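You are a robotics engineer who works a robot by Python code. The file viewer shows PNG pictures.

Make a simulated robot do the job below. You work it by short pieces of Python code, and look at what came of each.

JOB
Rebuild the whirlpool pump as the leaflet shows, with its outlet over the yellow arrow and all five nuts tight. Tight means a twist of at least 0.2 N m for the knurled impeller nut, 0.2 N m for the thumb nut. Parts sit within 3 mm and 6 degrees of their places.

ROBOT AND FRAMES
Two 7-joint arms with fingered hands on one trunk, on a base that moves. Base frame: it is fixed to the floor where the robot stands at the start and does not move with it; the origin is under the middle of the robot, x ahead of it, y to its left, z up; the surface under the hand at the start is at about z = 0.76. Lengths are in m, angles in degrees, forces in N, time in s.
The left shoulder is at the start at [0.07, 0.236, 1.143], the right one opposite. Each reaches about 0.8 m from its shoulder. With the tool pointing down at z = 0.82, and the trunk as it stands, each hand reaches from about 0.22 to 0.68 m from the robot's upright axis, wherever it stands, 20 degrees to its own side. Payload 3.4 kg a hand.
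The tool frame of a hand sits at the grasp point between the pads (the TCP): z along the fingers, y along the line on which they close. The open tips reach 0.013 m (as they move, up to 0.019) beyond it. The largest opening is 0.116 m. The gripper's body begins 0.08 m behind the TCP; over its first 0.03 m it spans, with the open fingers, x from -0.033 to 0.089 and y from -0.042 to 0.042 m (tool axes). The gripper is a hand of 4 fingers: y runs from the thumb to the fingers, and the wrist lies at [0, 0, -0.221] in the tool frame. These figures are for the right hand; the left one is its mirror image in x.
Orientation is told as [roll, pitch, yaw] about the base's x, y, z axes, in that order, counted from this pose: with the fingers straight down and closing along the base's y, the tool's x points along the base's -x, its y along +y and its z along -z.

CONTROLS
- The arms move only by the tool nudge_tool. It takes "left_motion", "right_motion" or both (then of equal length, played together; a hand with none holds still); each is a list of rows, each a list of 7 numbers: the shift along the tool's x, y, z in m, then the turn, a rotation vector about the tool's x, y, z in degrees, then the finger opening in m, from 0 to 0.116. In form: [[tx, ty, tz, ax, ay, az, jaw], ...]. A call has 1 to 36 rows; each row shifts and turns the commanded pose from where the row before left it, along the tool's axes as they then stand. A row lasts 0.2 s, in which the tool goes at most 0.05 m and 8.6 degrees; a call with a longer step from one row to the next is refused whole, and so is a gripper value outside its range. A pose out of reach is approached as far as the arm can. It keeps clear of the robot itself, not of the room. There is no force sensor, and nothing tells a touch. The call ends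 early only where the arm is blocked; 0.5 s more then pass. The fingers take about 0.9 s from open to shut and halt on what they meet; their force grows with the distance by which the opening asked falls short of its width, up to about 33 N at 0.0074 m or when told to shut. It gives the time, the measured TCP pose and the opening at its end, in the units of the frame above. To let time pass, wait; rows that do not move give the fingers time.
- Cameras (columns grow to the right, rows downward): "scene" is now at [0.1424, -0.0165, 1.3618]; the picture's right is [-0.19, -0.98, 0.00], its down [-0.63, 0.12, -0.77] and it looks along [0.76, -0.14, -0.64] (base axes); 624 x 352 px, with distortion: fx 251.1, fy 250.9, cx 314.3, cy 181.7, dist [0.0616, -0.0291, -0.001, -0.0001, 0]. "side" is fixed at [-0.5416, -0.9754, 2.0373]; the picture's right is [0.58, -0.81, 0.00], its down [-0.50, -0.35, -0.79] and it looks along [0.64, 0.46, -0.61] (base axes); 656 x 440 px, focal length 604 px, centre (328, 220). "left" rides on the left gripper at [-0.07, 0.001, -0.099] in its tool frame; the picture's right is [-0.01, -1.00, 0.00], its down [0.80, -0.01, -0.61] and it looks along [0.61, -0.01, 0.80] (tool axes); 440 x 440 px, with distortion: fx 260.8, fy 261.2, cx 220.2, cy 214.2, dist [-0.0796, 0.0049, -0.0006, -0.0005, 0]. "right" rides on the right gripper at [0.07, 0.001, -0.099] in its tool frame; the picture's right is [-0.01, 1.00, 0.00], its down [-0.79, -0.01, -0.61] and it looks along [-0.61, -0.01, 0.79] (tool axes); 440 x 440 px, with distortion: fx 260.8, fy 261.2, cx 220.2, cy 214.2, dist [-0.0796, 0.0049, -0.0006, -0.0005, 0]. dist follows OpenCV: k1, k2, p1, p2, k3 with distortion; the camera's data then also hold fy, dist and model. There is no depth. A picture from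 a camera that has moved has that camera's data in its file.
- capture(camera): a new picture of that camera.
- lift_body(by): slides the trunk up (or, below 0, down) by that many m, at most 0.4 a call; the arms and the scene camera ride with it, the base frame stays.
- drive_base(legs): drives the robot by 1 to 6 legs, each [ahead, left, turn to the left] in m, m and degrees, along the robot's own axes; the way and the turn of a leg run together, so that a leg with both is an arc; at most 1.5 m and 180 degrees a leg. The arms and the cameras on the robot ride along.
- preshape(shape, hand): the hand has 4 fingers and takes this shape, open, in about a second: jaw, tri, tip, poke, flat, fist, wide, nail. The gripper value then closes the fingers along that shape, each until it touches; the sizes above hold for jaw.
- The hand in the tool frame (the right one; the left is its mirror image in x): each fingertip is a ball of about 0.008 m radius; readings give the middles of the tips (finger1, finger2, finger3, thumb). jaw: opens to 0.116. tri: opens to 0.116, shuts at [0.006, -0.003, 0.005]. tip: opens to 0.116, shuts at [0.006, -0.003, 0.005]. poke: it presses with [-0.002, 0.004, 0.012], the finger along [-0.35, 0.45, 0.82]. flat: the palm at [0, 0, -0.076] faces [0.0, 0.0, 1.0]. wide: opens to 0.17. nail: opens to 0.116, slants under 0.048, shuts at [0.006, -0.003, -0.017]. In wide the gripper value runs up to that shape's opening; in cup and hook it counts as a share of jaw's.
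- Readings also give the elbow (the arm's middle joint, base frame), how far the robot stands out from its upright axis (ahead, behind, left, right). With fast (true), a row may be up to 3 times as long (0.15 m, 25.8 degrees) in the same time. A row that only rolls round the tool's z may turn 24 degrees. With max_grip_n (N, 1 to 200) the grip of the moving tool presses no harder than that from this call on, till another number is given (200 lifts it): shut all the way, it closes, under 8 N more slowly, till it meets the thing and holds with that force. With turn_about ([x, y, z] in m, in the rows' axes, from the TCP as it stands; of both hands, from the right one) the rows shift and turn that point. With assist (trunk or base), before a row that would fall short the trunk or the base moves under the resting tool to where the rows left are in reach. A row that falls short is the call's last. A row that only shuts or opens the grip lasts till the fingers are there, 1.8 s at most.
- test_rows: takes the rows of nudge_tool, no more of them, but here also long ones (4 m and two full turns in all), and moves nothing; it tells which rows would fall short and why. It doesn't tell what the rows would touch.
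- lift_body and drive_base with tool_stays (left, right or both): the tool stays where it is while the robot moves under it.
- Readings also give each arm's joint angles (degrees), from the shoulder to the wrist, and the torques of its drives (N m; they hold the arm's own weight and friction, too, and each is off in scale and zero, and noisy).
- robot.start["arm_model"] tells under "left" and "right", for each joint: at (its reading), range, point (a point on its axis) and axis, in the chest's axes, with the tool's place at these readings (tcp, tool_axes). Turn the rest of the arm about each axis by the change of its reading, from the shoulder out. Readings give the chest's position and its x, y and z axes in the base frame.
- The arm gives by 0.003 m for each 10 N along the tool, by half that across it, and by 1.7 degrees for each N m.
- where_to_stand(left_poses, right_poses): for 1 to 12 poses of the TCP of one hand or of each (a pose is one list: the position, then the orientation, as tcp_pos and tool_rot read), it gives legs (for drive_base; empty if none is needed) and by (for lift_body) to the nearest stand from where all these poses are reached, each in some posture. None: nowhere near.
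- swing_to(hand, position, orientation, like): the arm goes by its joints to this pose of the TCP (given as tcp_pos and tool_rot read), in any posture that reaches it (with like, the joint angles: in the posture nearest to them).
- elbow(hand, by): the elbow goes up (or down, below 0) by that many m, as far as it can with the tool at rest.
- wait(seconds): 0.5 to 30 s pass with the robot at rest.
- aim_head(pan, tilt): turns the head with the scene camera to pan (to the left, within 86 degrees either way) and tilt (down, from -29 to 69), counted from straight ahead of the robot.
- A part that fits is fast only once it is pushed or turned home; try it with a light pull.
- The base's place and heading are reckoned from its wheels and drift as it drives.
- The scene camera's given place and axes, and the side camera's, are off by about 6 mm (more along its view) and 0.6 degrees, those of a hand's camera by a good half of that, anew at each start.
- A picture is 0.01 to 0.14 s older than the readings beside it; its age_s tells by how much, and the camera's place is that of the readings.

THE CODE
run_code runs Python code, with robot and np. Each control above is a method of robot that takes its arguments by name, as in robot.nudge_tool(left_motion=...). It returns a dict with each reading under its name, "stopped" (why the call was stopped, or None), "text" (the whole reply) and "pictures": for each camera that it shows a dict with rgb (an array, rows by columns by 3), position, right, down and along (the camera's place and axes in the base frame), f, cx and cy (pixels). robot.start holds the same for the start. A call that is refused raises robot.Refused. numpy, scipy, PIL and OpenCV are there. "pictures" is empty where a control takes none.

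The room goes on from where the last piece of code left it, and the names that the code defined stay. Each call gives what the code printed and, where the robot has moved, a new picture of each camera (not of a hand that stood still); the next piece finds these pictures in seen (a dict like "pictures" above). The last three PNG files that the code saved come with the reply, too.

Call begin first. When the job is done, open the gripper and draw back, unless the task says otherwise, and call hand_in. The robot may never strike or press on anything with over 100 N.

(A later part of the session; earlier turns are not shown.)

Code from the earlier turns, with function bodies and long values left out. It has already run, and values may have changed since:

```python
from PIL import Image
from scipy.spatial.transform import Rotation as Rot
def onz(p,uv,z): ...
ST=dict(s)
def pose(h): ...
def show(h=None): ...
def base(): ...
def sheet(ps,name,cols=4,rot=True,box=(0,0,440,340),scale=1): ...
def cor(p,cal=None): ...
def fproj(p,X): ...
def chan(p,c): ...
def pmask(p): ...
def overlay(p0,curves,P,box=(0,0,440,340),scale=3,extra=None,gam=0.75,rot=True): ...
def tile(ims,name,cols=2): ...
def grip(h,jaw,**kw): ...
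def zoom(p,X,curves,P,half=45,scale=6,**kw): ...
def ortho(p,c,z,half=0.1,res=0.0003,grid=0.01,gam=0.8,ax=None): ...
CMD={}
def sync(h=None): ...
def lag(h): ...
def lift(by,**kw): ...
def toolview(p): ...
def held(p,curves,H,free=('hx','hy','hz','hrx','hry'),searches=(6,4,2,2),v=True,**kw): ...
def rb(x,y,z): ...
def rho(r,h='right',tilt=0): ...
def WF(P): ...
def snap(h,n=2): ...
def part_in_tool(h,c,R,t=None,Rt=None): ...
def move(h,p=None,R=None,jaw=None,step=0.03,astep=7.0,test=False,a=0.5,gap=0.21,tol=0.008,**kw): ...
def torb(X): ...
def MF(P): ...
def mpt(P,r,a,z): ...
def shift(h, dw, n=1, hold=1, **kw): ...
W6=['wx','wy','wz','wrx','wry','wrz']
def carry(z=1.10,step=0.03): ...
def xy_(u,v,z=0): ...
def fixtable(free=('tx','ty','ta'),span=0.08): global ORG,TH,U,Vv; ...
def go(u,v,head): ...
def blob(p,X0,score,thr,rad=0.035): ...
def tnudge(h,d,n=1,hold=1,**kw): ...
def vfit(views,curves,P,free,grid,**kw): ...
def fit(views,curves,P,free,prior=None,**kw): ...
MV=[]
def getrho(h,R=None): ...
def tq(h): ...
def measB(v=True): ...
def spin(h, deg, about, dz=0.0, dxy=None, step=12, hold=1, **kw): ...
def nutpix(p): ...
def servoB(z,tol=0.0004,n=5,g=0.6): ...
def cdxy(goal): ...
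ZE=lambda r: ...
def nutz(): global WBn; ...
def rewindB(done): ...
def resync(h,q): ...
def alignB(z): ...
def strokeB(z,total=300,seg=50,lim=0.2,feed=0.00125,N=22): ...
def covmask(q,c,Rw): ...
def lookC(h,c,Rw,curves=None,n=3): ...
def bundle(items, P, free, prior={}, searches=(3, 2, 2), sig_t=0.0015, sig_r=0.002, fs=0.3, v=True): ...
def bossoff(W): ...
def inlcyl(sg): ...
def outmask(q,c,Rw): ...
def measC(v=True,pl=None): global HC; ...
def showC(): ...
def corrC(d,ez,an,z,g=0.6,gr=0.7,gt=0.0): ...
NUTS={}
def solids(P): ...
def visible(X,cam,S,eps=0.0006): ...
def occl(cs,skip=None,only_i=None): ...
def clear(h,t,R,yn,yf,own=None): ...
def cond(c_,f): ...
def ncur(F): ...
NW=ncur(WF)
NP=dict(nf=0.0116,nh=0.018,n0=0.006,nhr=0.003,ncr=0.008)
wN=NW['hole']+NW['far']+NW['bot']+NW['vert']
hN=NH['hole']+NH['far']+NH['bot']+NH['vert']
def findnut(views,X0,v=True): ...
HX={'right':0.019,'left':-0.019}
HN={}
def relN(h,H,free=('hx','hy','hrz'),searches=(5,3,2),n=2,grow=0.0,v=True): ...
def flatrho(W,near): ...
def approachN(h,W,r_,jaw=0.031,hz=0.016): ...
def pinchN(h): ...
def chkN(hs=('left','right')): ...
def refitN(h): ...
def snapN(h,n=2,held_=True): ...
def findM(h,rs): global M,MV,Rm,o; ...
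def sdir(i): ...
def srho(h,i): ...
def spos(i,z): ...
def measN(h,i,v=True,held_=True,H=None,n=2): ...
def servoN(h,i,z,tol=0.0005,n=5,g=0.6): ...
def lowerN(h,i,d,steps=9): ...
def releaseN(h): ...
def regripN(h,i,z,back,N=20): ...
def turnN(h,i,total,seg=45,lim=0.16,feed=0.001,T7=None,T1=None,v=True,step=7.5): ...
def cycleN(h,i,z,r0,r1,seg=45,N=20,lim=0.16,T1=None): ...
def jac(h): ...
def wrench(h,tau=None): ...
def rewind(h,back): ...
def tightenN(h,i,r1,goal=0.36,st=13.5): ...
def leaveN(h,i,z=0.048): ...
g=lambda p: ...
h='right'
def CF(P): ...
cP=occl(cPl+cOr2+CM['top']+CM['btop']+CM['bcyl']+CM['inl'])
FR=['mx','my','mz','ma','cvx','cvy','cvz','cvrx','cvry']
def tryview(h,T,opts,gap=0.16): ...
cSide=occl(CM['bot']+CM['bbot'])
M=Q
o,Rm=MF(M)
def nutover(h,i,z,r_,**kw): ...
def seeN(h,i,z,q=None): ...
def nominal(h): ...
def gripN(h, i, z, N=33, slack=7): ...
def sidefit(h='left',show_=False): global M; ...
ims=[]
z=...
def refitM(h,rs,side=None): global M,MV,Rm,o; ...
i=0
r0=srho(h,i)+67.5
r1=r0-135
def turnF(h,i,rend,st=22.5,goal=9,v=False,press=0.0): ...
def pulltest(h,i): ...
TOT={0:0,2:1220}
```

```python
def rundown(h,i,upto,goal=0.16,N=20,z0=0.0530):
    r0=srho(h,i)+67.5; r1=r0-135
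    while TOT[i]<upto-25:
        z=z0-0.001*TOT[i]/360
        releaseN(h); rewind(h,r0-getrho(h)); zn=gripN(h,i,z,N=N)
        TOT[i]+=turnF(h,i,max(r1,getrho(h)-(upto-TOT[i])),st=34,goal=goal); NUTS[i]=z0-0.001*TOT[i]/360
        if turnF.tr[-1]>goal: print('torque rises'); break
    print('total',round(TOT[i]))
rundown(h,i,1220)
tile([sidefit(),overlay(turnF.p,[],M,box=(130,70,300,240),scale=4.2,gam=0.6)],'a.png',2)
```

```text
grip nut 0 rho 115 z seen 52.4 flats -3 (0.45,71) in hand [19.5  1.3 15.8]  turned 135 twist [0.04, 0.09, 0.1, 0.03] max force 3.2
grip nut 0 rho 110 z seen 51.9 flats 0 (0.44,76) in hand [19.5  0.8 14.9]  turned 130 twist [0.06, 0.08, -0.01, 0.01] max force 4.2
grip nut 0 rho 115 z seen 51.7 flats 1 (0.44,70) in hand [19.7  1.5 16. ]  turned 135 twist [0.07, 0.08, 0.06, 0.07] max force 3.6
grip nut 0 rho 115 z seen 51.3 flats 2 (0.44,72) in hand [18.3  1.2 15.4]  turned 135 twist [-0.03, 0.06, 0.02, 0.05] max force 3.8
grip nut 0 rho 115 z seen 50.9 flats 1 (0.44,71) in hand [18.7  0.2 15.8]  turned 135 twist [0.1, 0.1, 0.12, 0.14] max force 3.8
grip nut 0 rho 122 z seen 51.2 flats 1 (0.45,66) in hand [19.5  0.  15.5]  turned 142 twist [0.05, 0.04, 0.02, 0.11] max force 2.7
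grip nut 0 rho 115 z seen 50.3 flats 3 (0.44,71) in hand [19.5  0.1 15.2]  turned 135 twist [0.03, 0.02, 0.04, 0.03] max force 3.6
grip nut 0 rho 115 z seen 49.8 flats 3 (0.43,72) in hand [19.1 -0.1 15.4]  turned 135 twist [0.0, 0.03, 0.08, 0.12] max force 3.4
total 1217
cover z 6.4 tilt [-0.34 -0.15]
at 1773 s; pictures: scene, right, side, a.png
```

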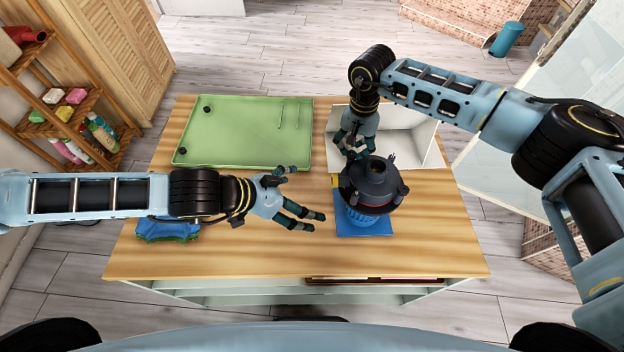

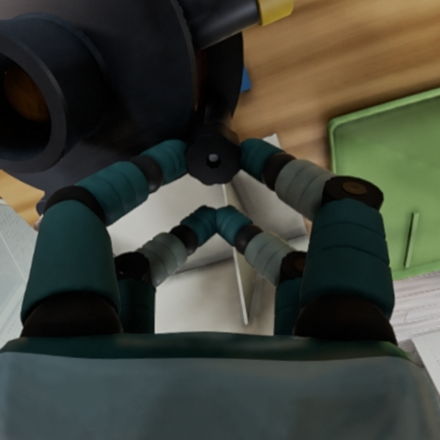

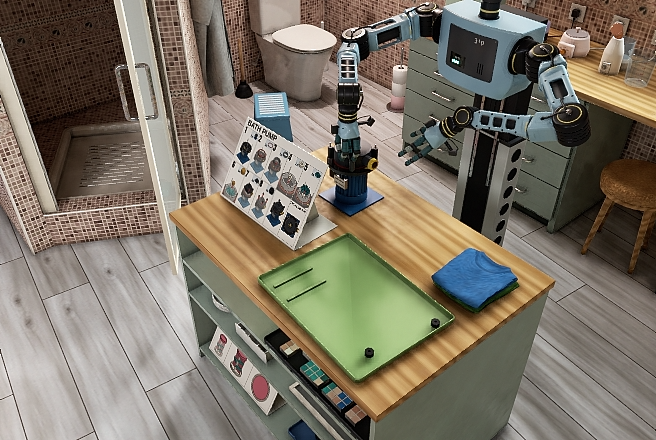

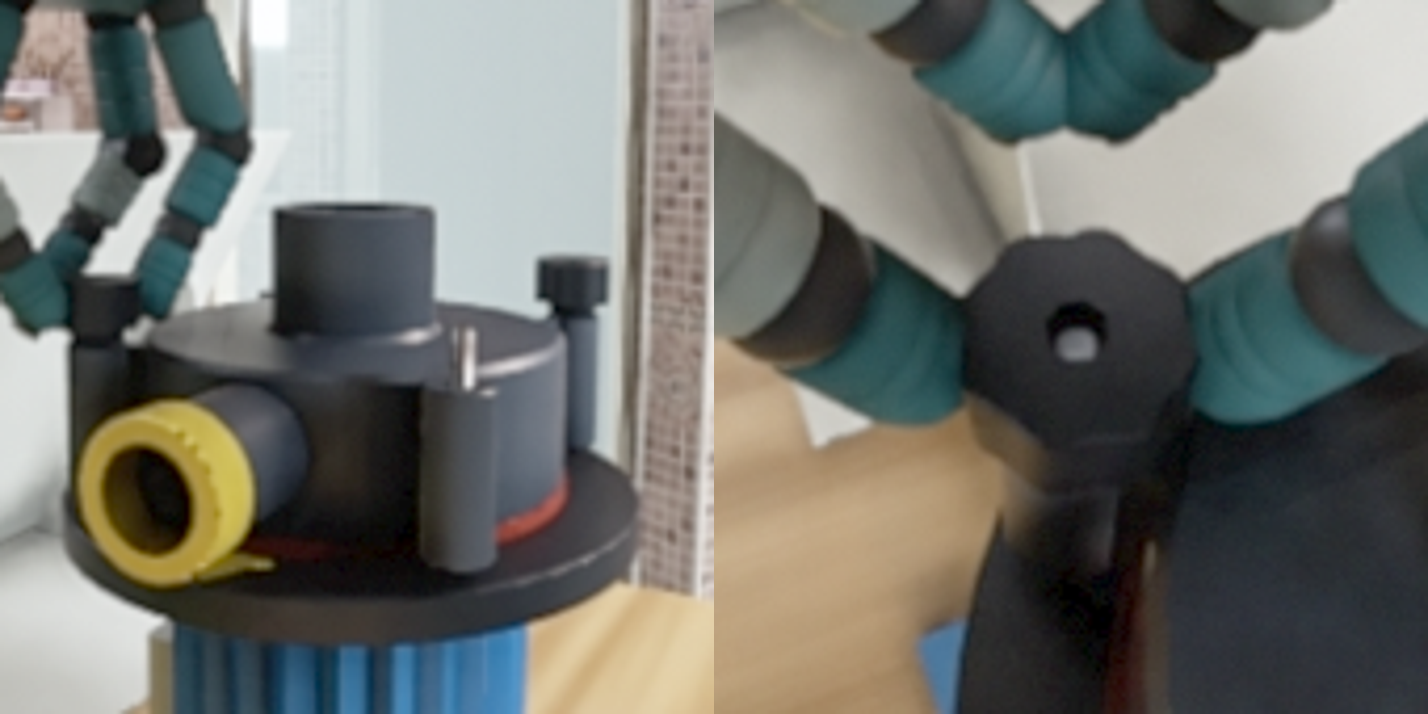

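```python
def leaveN(h):
    releaseN(h); sync(h); shift(h,[0,0,0.075],n=6); sync(h)
    move(h,CMD[h][0]*[1,1,0]+[0,0,1.11],gap=0.16)
move('left',CMD['left'][0]+[0,0,0.05]+rb(0.0,0.08,0)-rb(0,0,0),gap=0.15)
leaveN('right'); grip('right',0.116,max_grip_n=20)
move('left',rb(0.39,0.18,1.10),rho(160,'left'),gap=0.15)
carry(); show()
go(1.46,0.08,180); go(1.46,-0.47,180); go(1.36,-0.72,135); go(1.10,-0.815,90); fixtable()
go(0.58,-0.815,90); fixtable(span=0.05); go(0.56,-0.77,90); fixtable(span=0.03)
lift(-0.18); show()
```

```text
left [0.9244, -0.3493, 1.1005] [-0.2, 0.0, -31.4] open 0.1151 jaw q [98.5, 52.0, -92.3, 122.3, -83.4, 91.0, 140.3]
right [0.9878, -0.0344, 1.1023] [0.2, 0.4, -166.8] open 0.1154 jaw q [85.2, 52.1, -77.8, 122.1, -87.7, 98.7, 135.2]
base [1.339, -0.2689, 168.5] chest z 1.2879 t 1786.0
table fix: shift [0.014 0.003] turn -1.9 score 24.2 n 119
at u,v,head 1.099 -0.818 91.1 t 1796.9
table fix: shift [0.02  0.008] turn -0.2 score 22.5 n 109
at u,v,head 0.605 -0.811 90.7 t 1800.5
table fix: shift [-0.    -0.001] turn 0.1 score 24.0 n 116
at u,v,head 0.552 -0.765 89.7 t 1802.3
left [0.2705, -0.5191, 0.9213] [-0.2, 0.0, -123.4] open 0.1151 jaw q [98.7, 52.0, -92.6, 122.2, -83.4, 90.8, 140.2]
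right [0.5842, -0.5924, 0.9231] [0.2, 0.3, 101.3] open 0.1154 jaw q [85.2, 52.1, -77.8, 122.1, -87.8, 98.6, 135.1]
base [0.3296, -0.9312, 76.5] chest z 1.1089 t 1805.0
at 1805 s; pictures: scene, right, left, side
```

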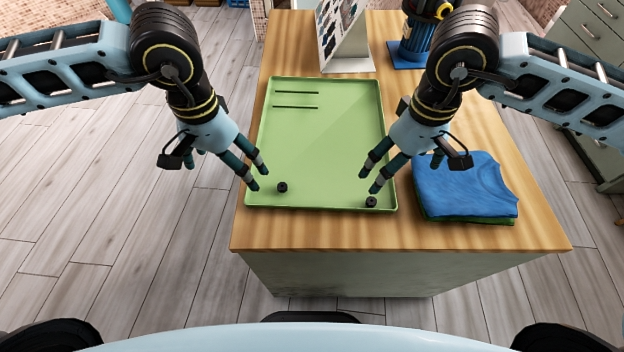

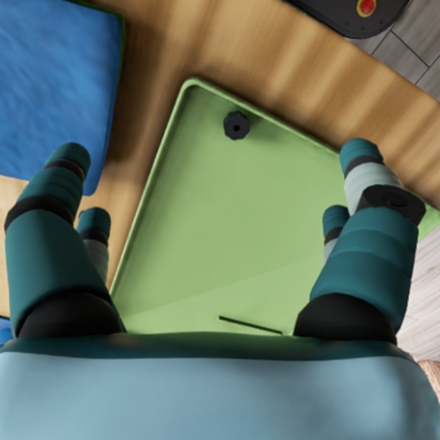

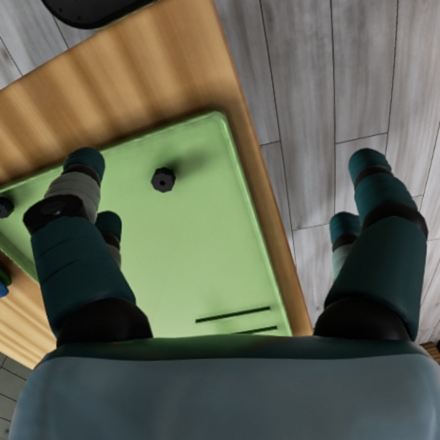

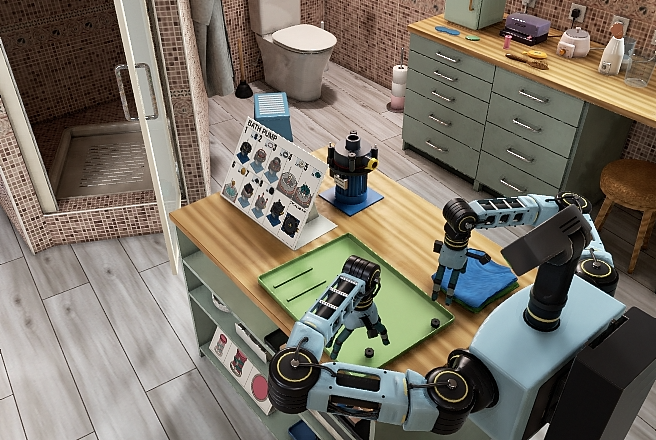

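```python
hd=base()[1]; a_=np.radians(hd); AX=(np.array([np.cos(a_),np.sin(a_),0]),np.array([-np.sin(a_),np.cos(a_),0]))
move('left',rb(0.39,0.22,0.93),rho(160,'left'))
pr=snap('right',1); X4=blob(pr,xy_(0.693,-0.366,0.778),60-chan(pr,'G'),0,rad=0.025); print(torb(X4))
VN=[]
for r_ in (45,5):
    R=rho(r_); move('right',X4+[0,0,0.055]-R@[0.019,0,0],R); VN.append(snap('right',3))
N4=findnut(VN,X4); r_=flatrho(N4,0); print(torb(WF(N4)[0]),r_)
r_=max(r_,-8); R=rho(r_); s=move('right',WF(N4)[0]+[0,0,0.016]-R@[0.019,0,0],R,test=True); print(s); assert s.startswith('every')
tile([approachN('right',N4,r_,hz=0.0155)],'a.png',1); show()
```

```text
[ 0.3841 -0.156   0.778 ]
inliers 20 of 27 {'wx': 0.5818, 'wy': -0.602, 'wrz': 6.1287}
[ 0.379  -0.1684  0.766 ] 4.647790604028785
every row is in reach gap 0.376
held mm [22.31 -3.04 31.94] deg [  0.     0.   -73.75] res 0.28 22
held mm [20.61  0.89 28.28] deg [  0.     0.   -62.55] res 0.2 18
held mm [14.71  0.18 23.32] deg [  0.     0.   -84.71] res 0.11 15
held mm [17.78  0.1  15.96] deg [  0.     0.   -93.81] res 0.22 11
held mm [17.38  0.05 15.82] deg [  0.     0.   -96.57] res 0.27 20
held mm [18.22  0.2  14.57] deg [  0.     0.   -88.47] res 0.26 19
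left [0.2059, -0.5027, 0.9288] [0.2, 0.2, -123.4] open 0.1151 jaw q [98.9, 64.5, -91.4, 123.3, -83.1, 93.3, 129.1]
right [0.5853, -0.5829, 0.7927] [1.2, 0.6, 81.4] open 0.0318 jaw q [71.2, 50.8, -86.4, 116.2, -104.3, 84.7, 150.8]
base [0.3296, -0.9312, 76.5] chest z 1.1067 t 1816.9
at 1817 s; pictures: scene, right, left, side, a.png
```

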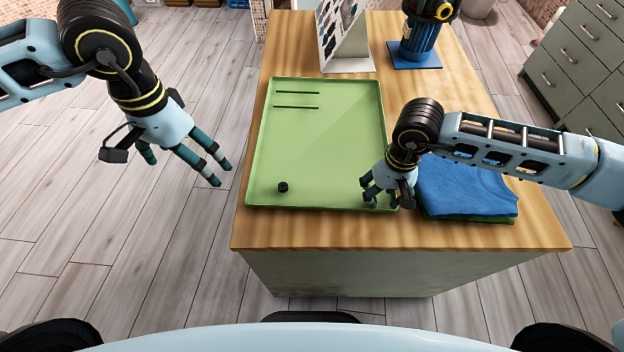

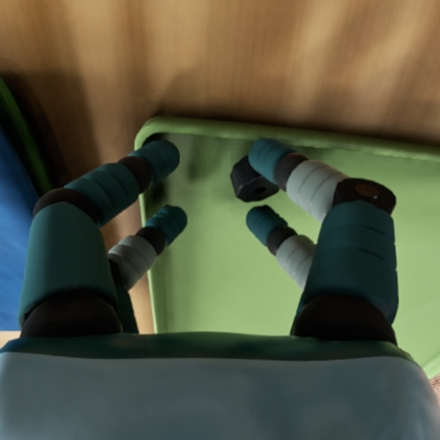

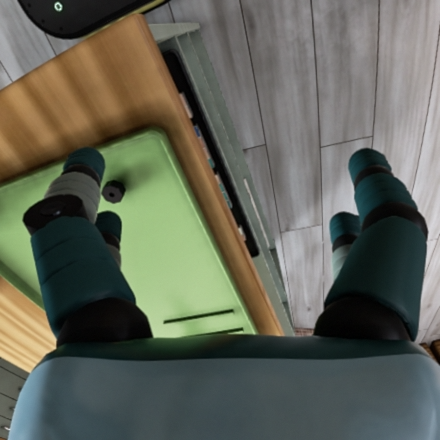

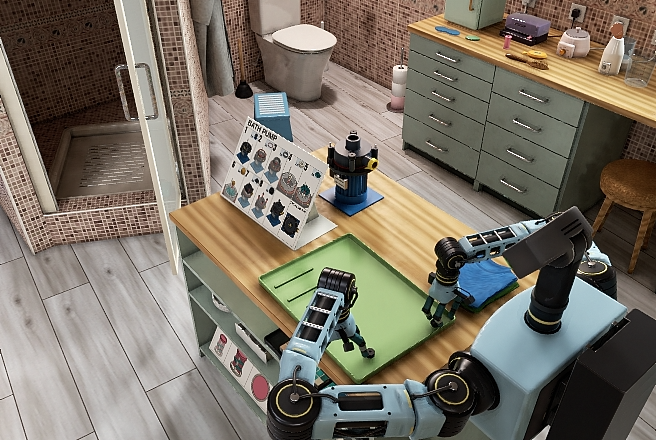

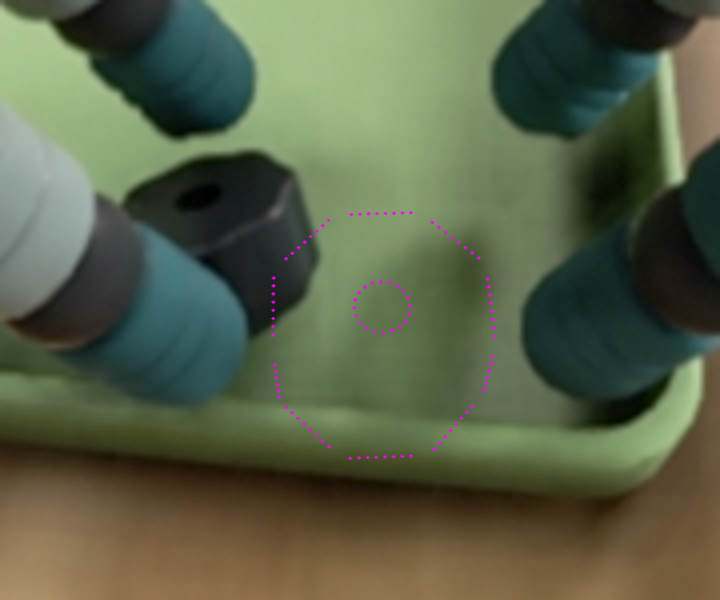

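```python
print(lag('right'),tq('right'))
shift('right',[0,0,0.016],n=4); p1=snap('right',2); print(lag('right'),tq('right'))
shift('right',[0,0,0.035],n=5); p2=snap('right',3); print(lag('right'),tq('right')); sync('right')
tile([overlay(p,[],M,box=(150,70,330,250),scale=4,gam=0.6) for p in (p1,p2)],'a.png',2)
```

```text
(array([-0.6, -0.8,  8.4]), array([-0.52,  1.19,  0.27])) [ 6.26  2.18 -0.24 -4.   -2.31  0.04 -0.13]
(array([1.3, 1.2, 1.5]), array([ 0.07, -0.21, -0.12])) [11.69 -0.65  5.45  0.01 -0.01  0.13 -0.15]
(array([-0.7,  0.6,  1.7]), array([ 0.07, -0.21, -0.12])) [11.95 -0.41  5.2  -0.7   0.11  0.15 -0.21]
at 1820 s; pictures: scene, right, side, a.png
```

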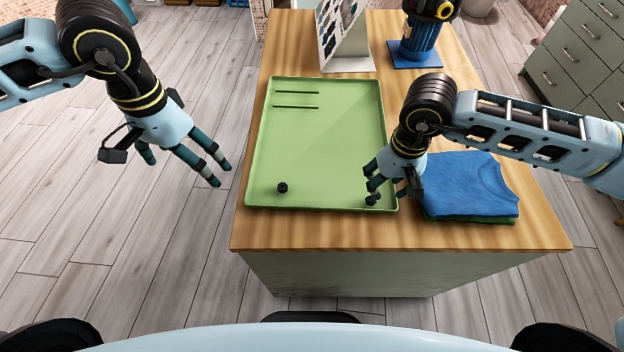

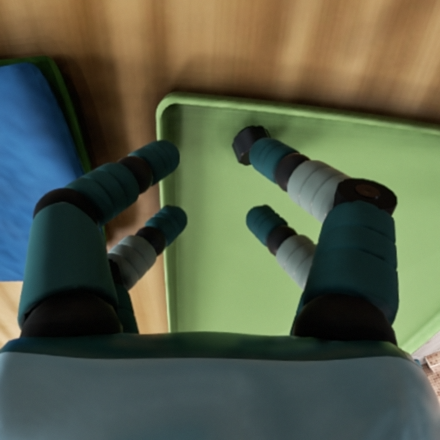

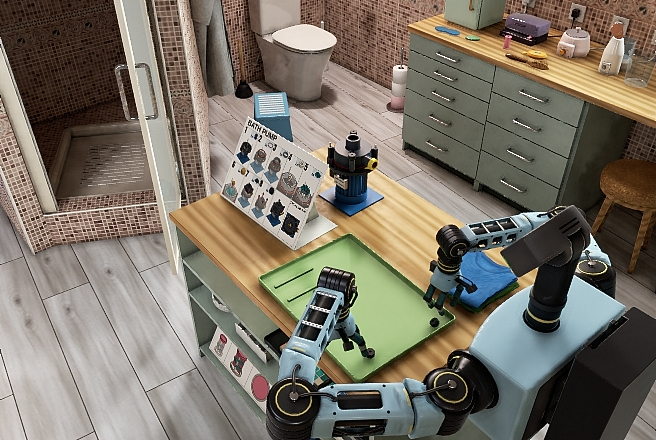

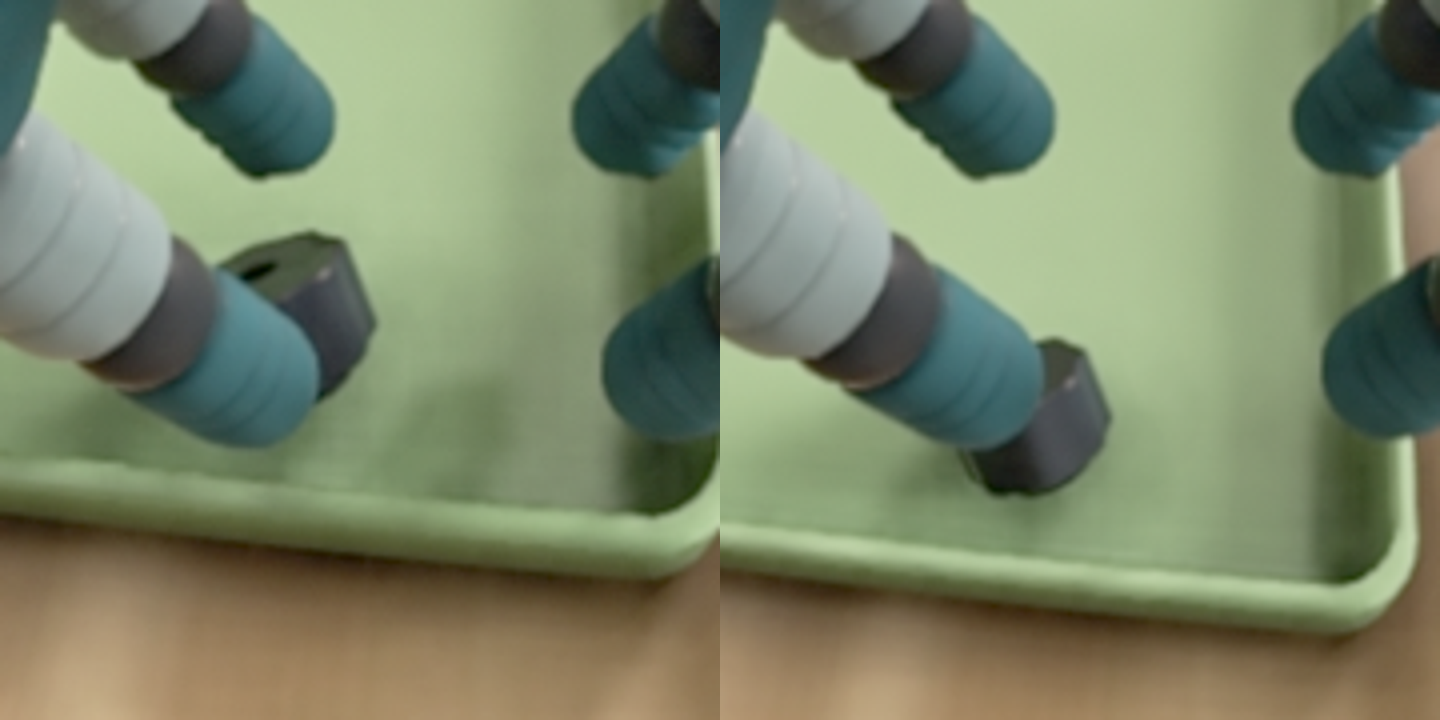

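```python
grip('right',0.116)
q=cor(p2); X4=onz(q,np.array([252,146.]),0.778); print(torb(X4))
VN=[]
for r_ in (5,75):
    R=rho(r_); move('right',X4+[0,0,0.058]-R@[0.019,0,0],R); VN.append(snap('right',3))
tile([zoom(v,X4,[],M,half=45,scale=8,gam=0.55) for v in VN],'a.png',2)
for v in VN: print(np.round(fproj(cor(v),X4[None])[0]))
```

```text
[ 0.3984 -0.1437  0.778 ]
[217. 119.]
[218. 117.]
at 1824 s; pictures: scene, right, side, a.png
```

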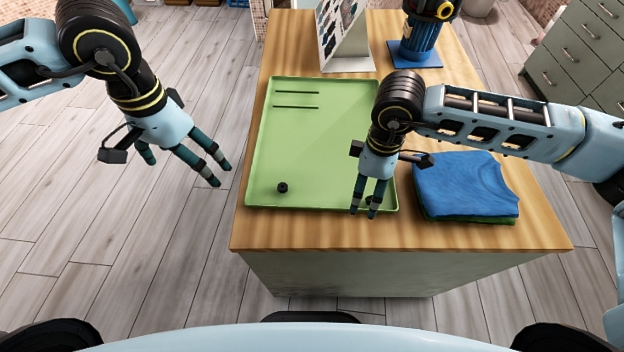

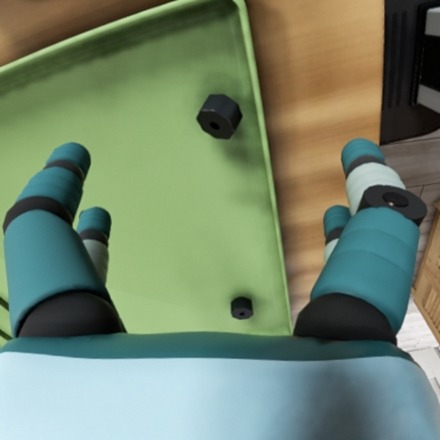

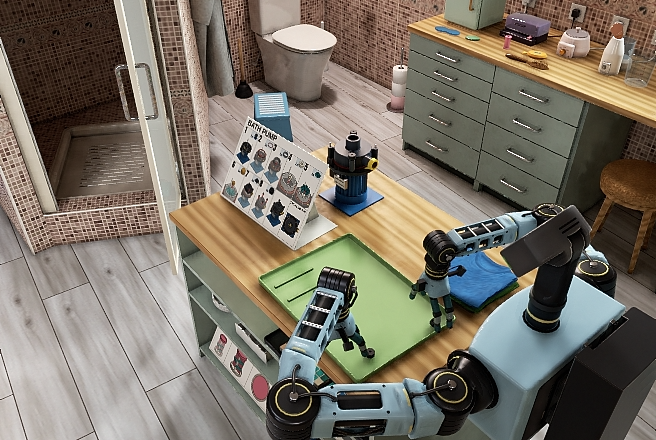

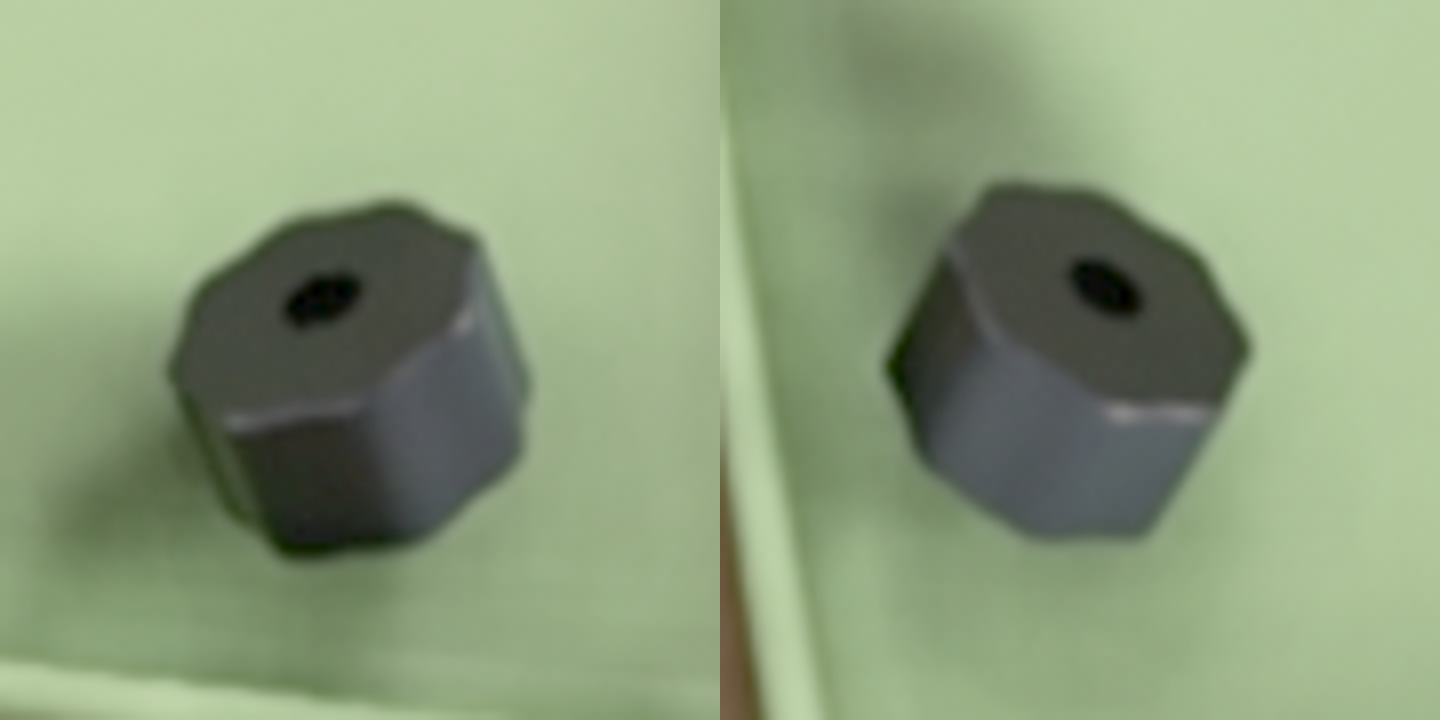

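```python
best=None
for az in (25,35,45):
  for rz in (0,22.5):
    dirw=np.array([np.cos(np.radians(hd+az)),np.sin(np.radians(hd+az)),0]); rv=np.cross([0,0,1],dirw)*np.radians(46); ax=Rot.from_rotvec(rv).apply([0,0,1])
    c=X4*[1,1,0]+[0,0,0.7795]-ax*0.011
    W=dict(NP,wx=c[0],wy=c[1],wz=c[2],wrx=rv[0],wry=rv[1],wrz=np.radians(hd+az+rz))
    Q=fit(VN,wN,W,W6,searches=(6,4,3,2,2),verbose=False); s=(np.abs(np.concatenate(fit.r))<0.5).sum()
    if best is None or s>best[0]: best=(s,Q)
WT=best[1]; c,Rw=WF(WT); ax=Rw[:,2]; print(best[0],torb(c),'tilt',np.degrees(np.arccos(ax[2])),'toward',np.degrees(np.arctan2(ax[1],ax[0]))-hd,'top centre',torb(c+ax*0.018))
tile([zoom(v,X4,wN,WT,half=45,scale=6,gam=0.55) for v in VN],'a.png',2)
Image.fromarray(ortho(VN[0],c,0.783,half=0.07,res=0.00025,ax=AX)).save('b.png')
```

```text
132 [ 0.3919 -0.1473  0.7685] tilt 38.209507942408386 toward 34.53390006320696 top centre [ 0.4011 -0.141   0.7827]
at 1824 s; pictures: a.png, b.png
```

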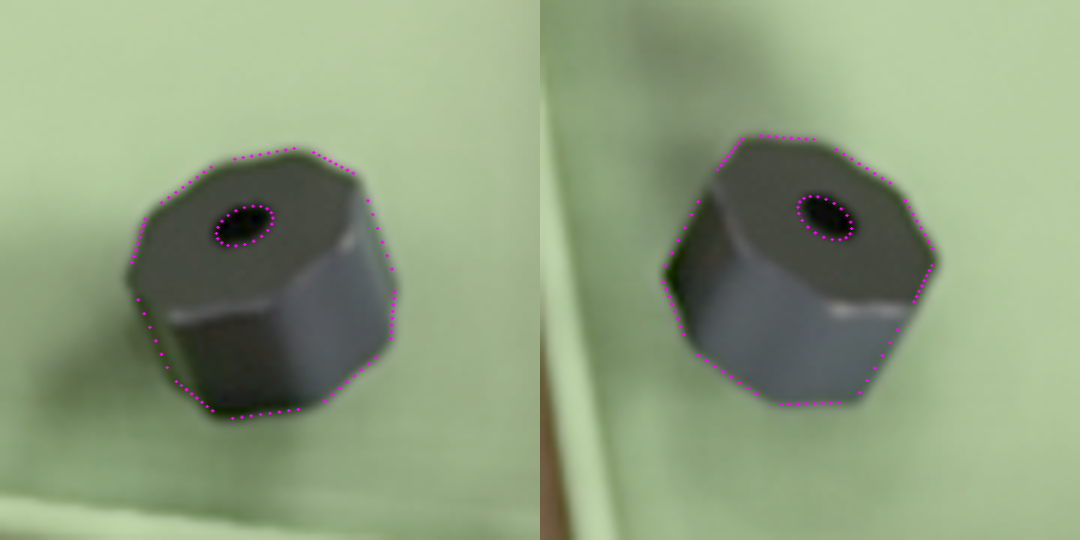

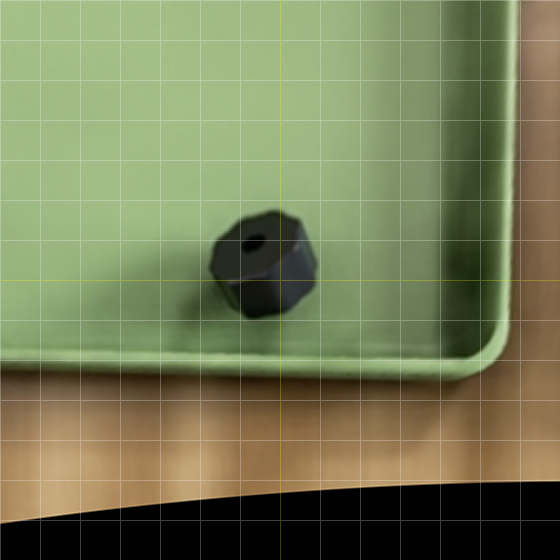

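```python
az=34.5; dirw=np.array([np.cos(np.radians(hd+az)),np.sin(np.radians(hd+az)),0]); tc=c+ax*0.018
R=rho(az); grip('right',0.0,max_grip_n=10)
P0=(tc+dirw*0.02)*[1,1,0]+[0,0,0.8005]-R@[0.019,0,0]
move('right',P0+[0,0,0.03],R); move('right',P0,R,step=0.008)
PS=[snap('right',2)]
H=held(PS[0],hN,dict(NP,**part_in_tool('right',c,Rw)),('hx','hy','hz'),searches=(4,3,2)); print(pose('right')[0][2],tq('right'))
tile([overlay(toolview(PS[0]),hN,H,box=(130,40,310,220),scale=4,gam=0.6)],'a.png',1)
```

```text
held mm [50.51 -0.39 28.74] deg [-0.04 38.01 11.59] res 0.23 96
0.8011 [12.78  0.28  5.18 -0.02 -0.05  0.   -0.25]
at 1833 s; pictures: scene, right, side, a.png
```

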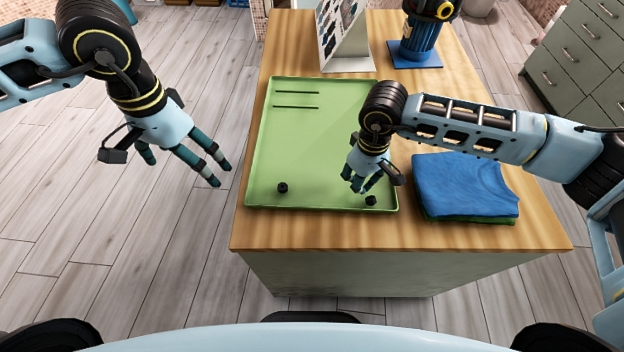

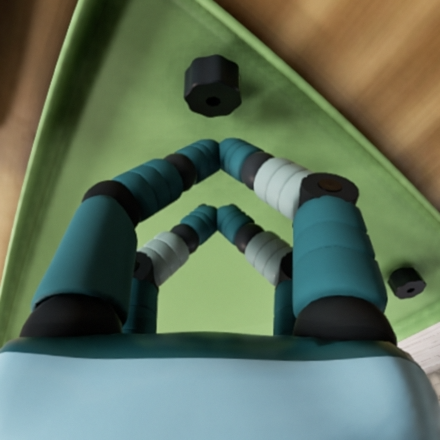

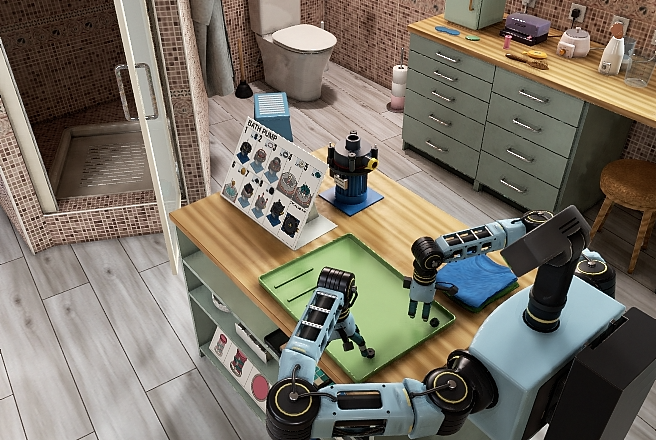

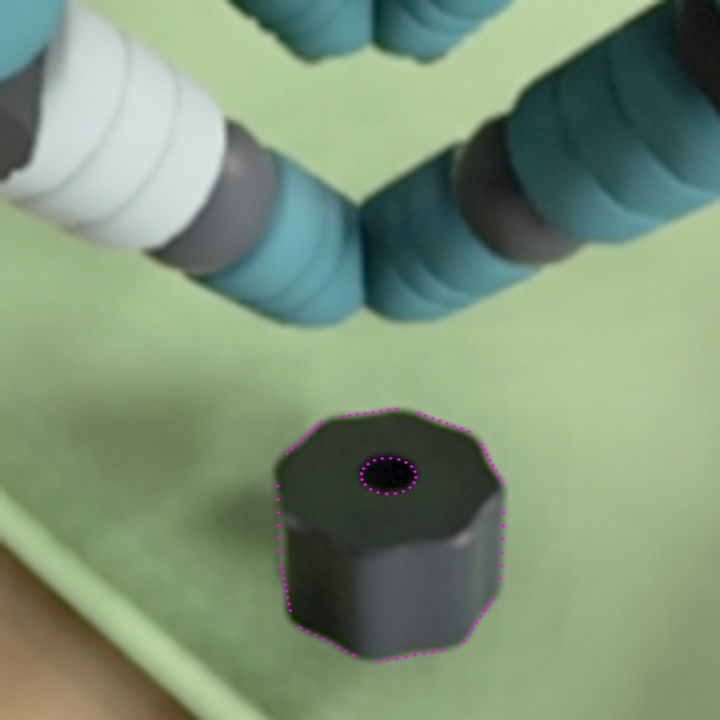

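```python
tnudge('right',[0.016,-0.002,-0.0005],n=4); PS=[snap('right',1)]
for k in range(4):
    tnudge('right',[0.003,0,0],n=2); PS.append(snap('right',1))
print(tq('right'),lag('right'))
shift('right',[0,0,0.03],n=5); PS.append(snap('right',2))
sheet([dict(rgb=((p['rgb']/255.)**0.6*255).astype(np.uint8)) for p in PS],'a.png',cols=3,box=(155,60,275,180),scale=3.6)
```

```text
[12.67  0.22  5.89  0.49  0.11  0.18 -0.29] (array([ 0.4, -0.1, -0.6]), array([ 0.02, -0.05,  0.15]))
at 1845 s; pictures: scene, right, side, a.png
```

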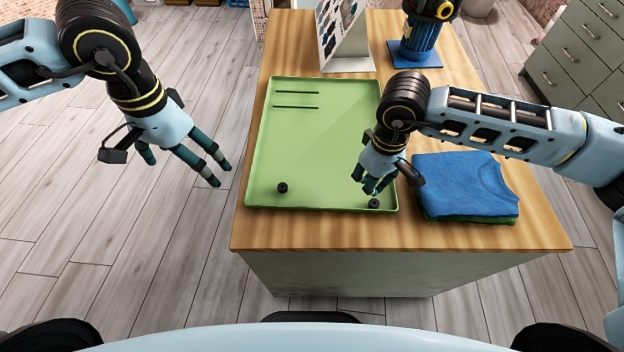

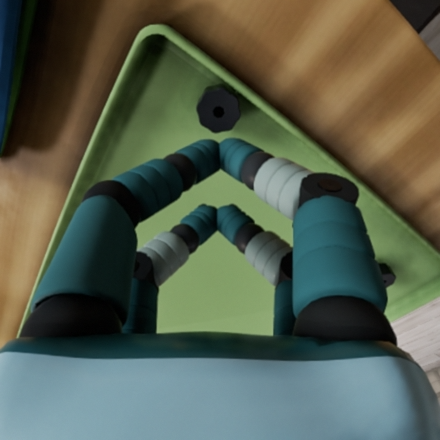

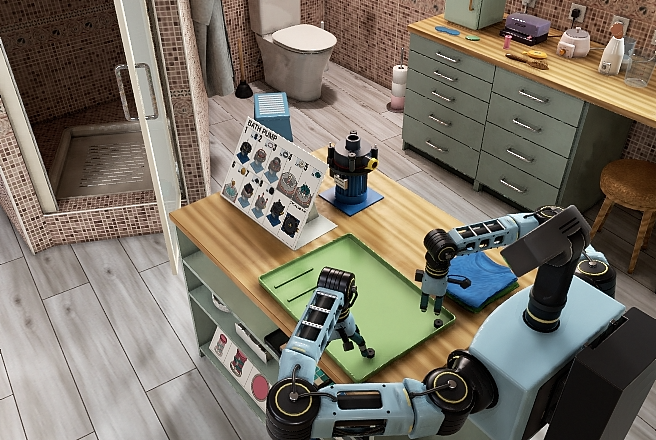

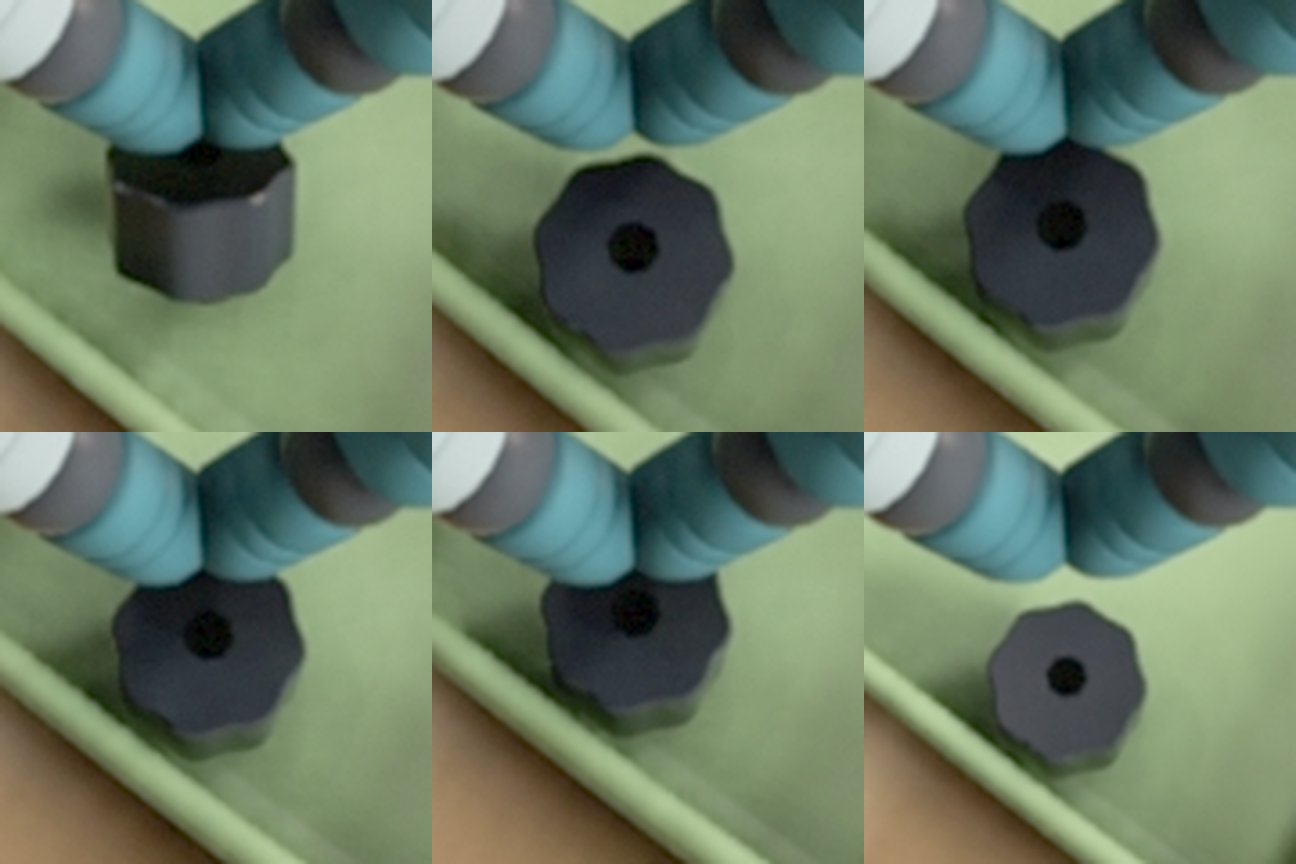

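```python
X4=onz(cor(PS[-1]),np.array([218.5,112.]),0.784)
grip('right',0.116,max_grip_n=20); VN=[]
for r_ in (40,0):
    R=rho(r_); move('right',X4+[0,0,0.05]-R@[0.019,0,0],R); VN.append(snap('right',3))
def findnut(views,X0):
    W=dict(NP,wx=X0[0],wy=X0[1],wz=0.766,wrx=0.,wry=0.,wrz=0.)
    W=vfit(views,wN,W,['wx','wy','wrz'],[dict(wrz=np.radians(a)) for a in(0,11,22,33)],searches=(5,3,2,2))
    W=fit(views,wN,W,['wx','wy','wrz'],searches=(2,),verbose=False); assert len(np.concatenate(fit.r))>110,'nut not found'; return W
N4=findnut(VN,X4); print(torb(WF(N4)[0]),flatrho(N4,0))
tile([zoom(v,X4,wN,N4,half=45,scale=6,gam=0.55) for v in VN],'a.png',2)
Image.fromarray(ortho(VN[1],WF(N4)[0],0.783,half=0.06,res=0.0002,ax=AX)).save('b.png')
```

```text
inliers 77 of 163 {'wx': 0.5665, 'wy': -0.5882, 'wrz': 0.5949}
[ 0.3888 -0.1503  0.766 ] 3.3076523378068003
at 1850 s; pictures: scene, right, side, a.png, b.png
```

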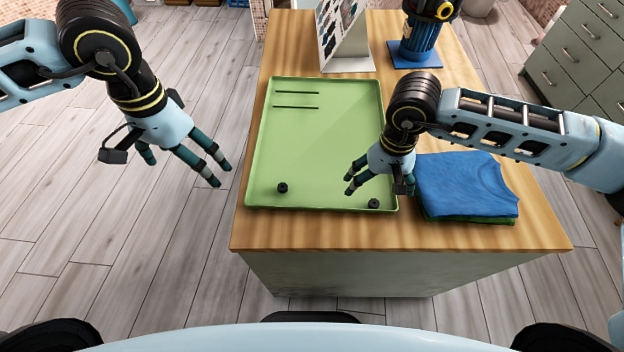

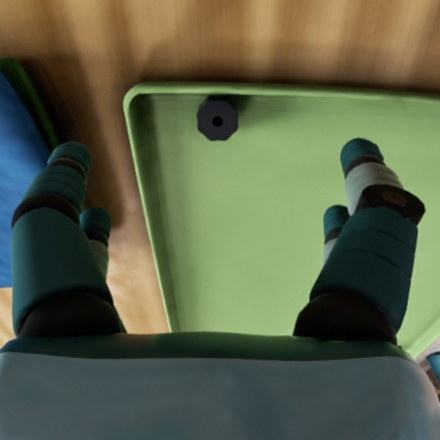

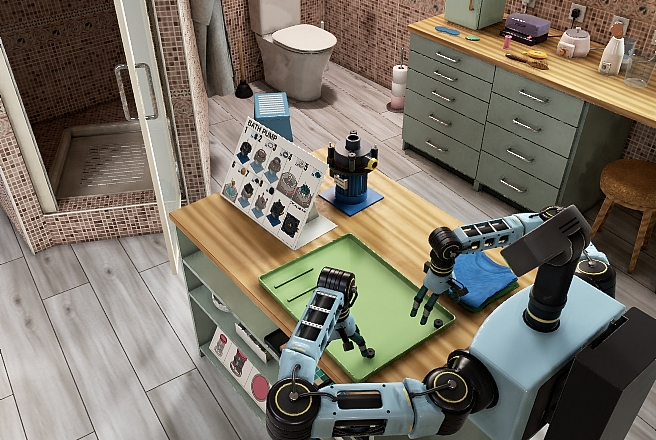

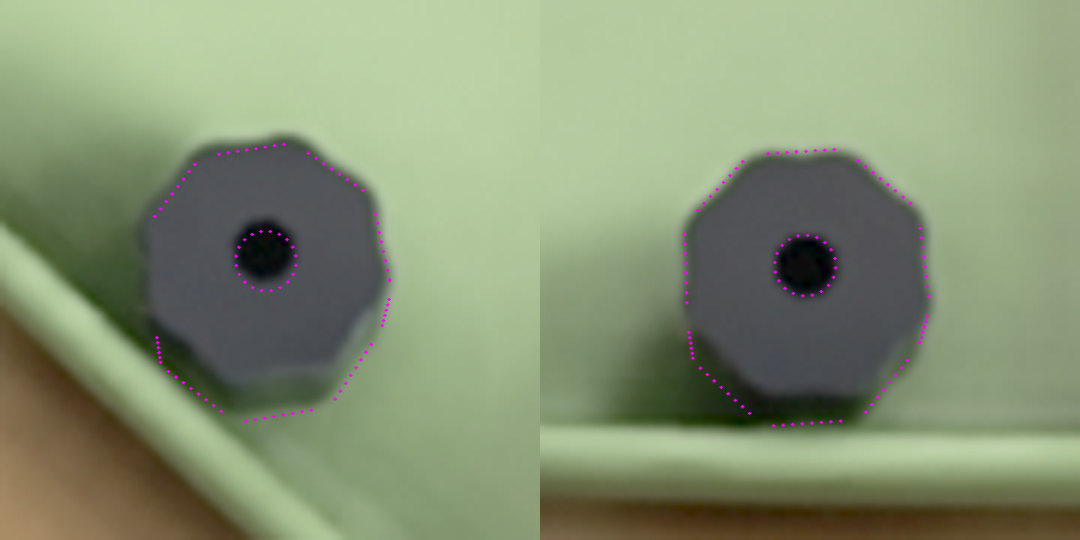

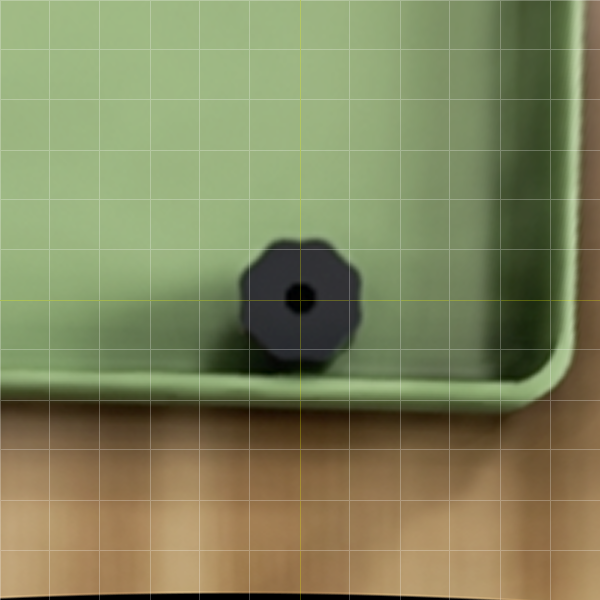

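```python
def approachN(h,W,r_,jaw=0.031,hz=0.016):
    c,Rw=WF(W); R=rho(r_,h); grip(h,jaw,max_grip_n=20)
    move(h,c+[0,0,0.06]-R@[HX[h],0,0],R); move(h,c+[0,0,0.039]-R@[HX[h],0,0],R,step=0.012)
    def good(): assert len(np.concatenate(fit.r))>52,'nut not seen well'
    H=dict(NP,**part_in_tool(h,c,Rw)); H.update(hrx=0.,hry=0.); H=relN(h,H,searches=(6,4,2),v=False); F=('hx','hy','hz','hrz'); H=relN(h,H,F,searches=(3,2),n=3); good()
    def st(H,z,g):
        d=(np.array([H['hx'],H['hy'],H['hz']])-[HX[h],0.0005,z])*[g,g,max(g,0.8)]; tnudge(h,d,n=int(abs(d[2])/0.004)+1)
        H=dict(H,hx=H['hx']-d[0],hy=H['hy']-d[1],hz=H['hz']-d[2]); H=relN(h,H,searches=(5,3),v=False); H=held(relN.p,hN,H,F,searches=(2,2)); good(); return H
    for z in (0.028,0.020,hz): H=st(H,z,0.8)
    for k in range(5):
        if abs(H['hx']-HX[h])<0.0007 and abs(H['hy']-0.0005)<0.0015 and abs(H['hz']-hz)<0.0012: break
        H=st(H,hz,0.5)
    HN[h]=H; return overlay(toolview(relN.p),hN,H,box=(130,90,310,240),scale=4)
tile([approachN('right',N4,1.0,hz=0.0155)],'a.png',1); print(tq('right'),lag('right'))
```

```text
held mm [20.62  0.2  36.27] deg [  0.     0.   -44.96] res 0.19 88
held mm [17.97 -0.6  31.31] deg [  0.     0.   -44.63] res 0.19 87
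held mm [19.39  0.93 21.72] deg [  0.     0.   -45.19] res 0.28 82
held mm [18.1   0.68 17.24] deg [  0.     0.   -44.58] res 0.27 76
held mm [18.12 -0.57 15.53] deg [  0.     0.   -44.65] res 0.28 73
held mm [18.88  0.07 16.1 ] deg [  0.     0.   -44.49] res 0.28 73
[12.4   0.7   5.81 -0.28  0.04  0.1  -0.31] (array([-2. , -1.3, -0.1]), array([ 0.01,  0.05, -0.05]))
at 1859 s; pictures: scene, right, side, a.png
```

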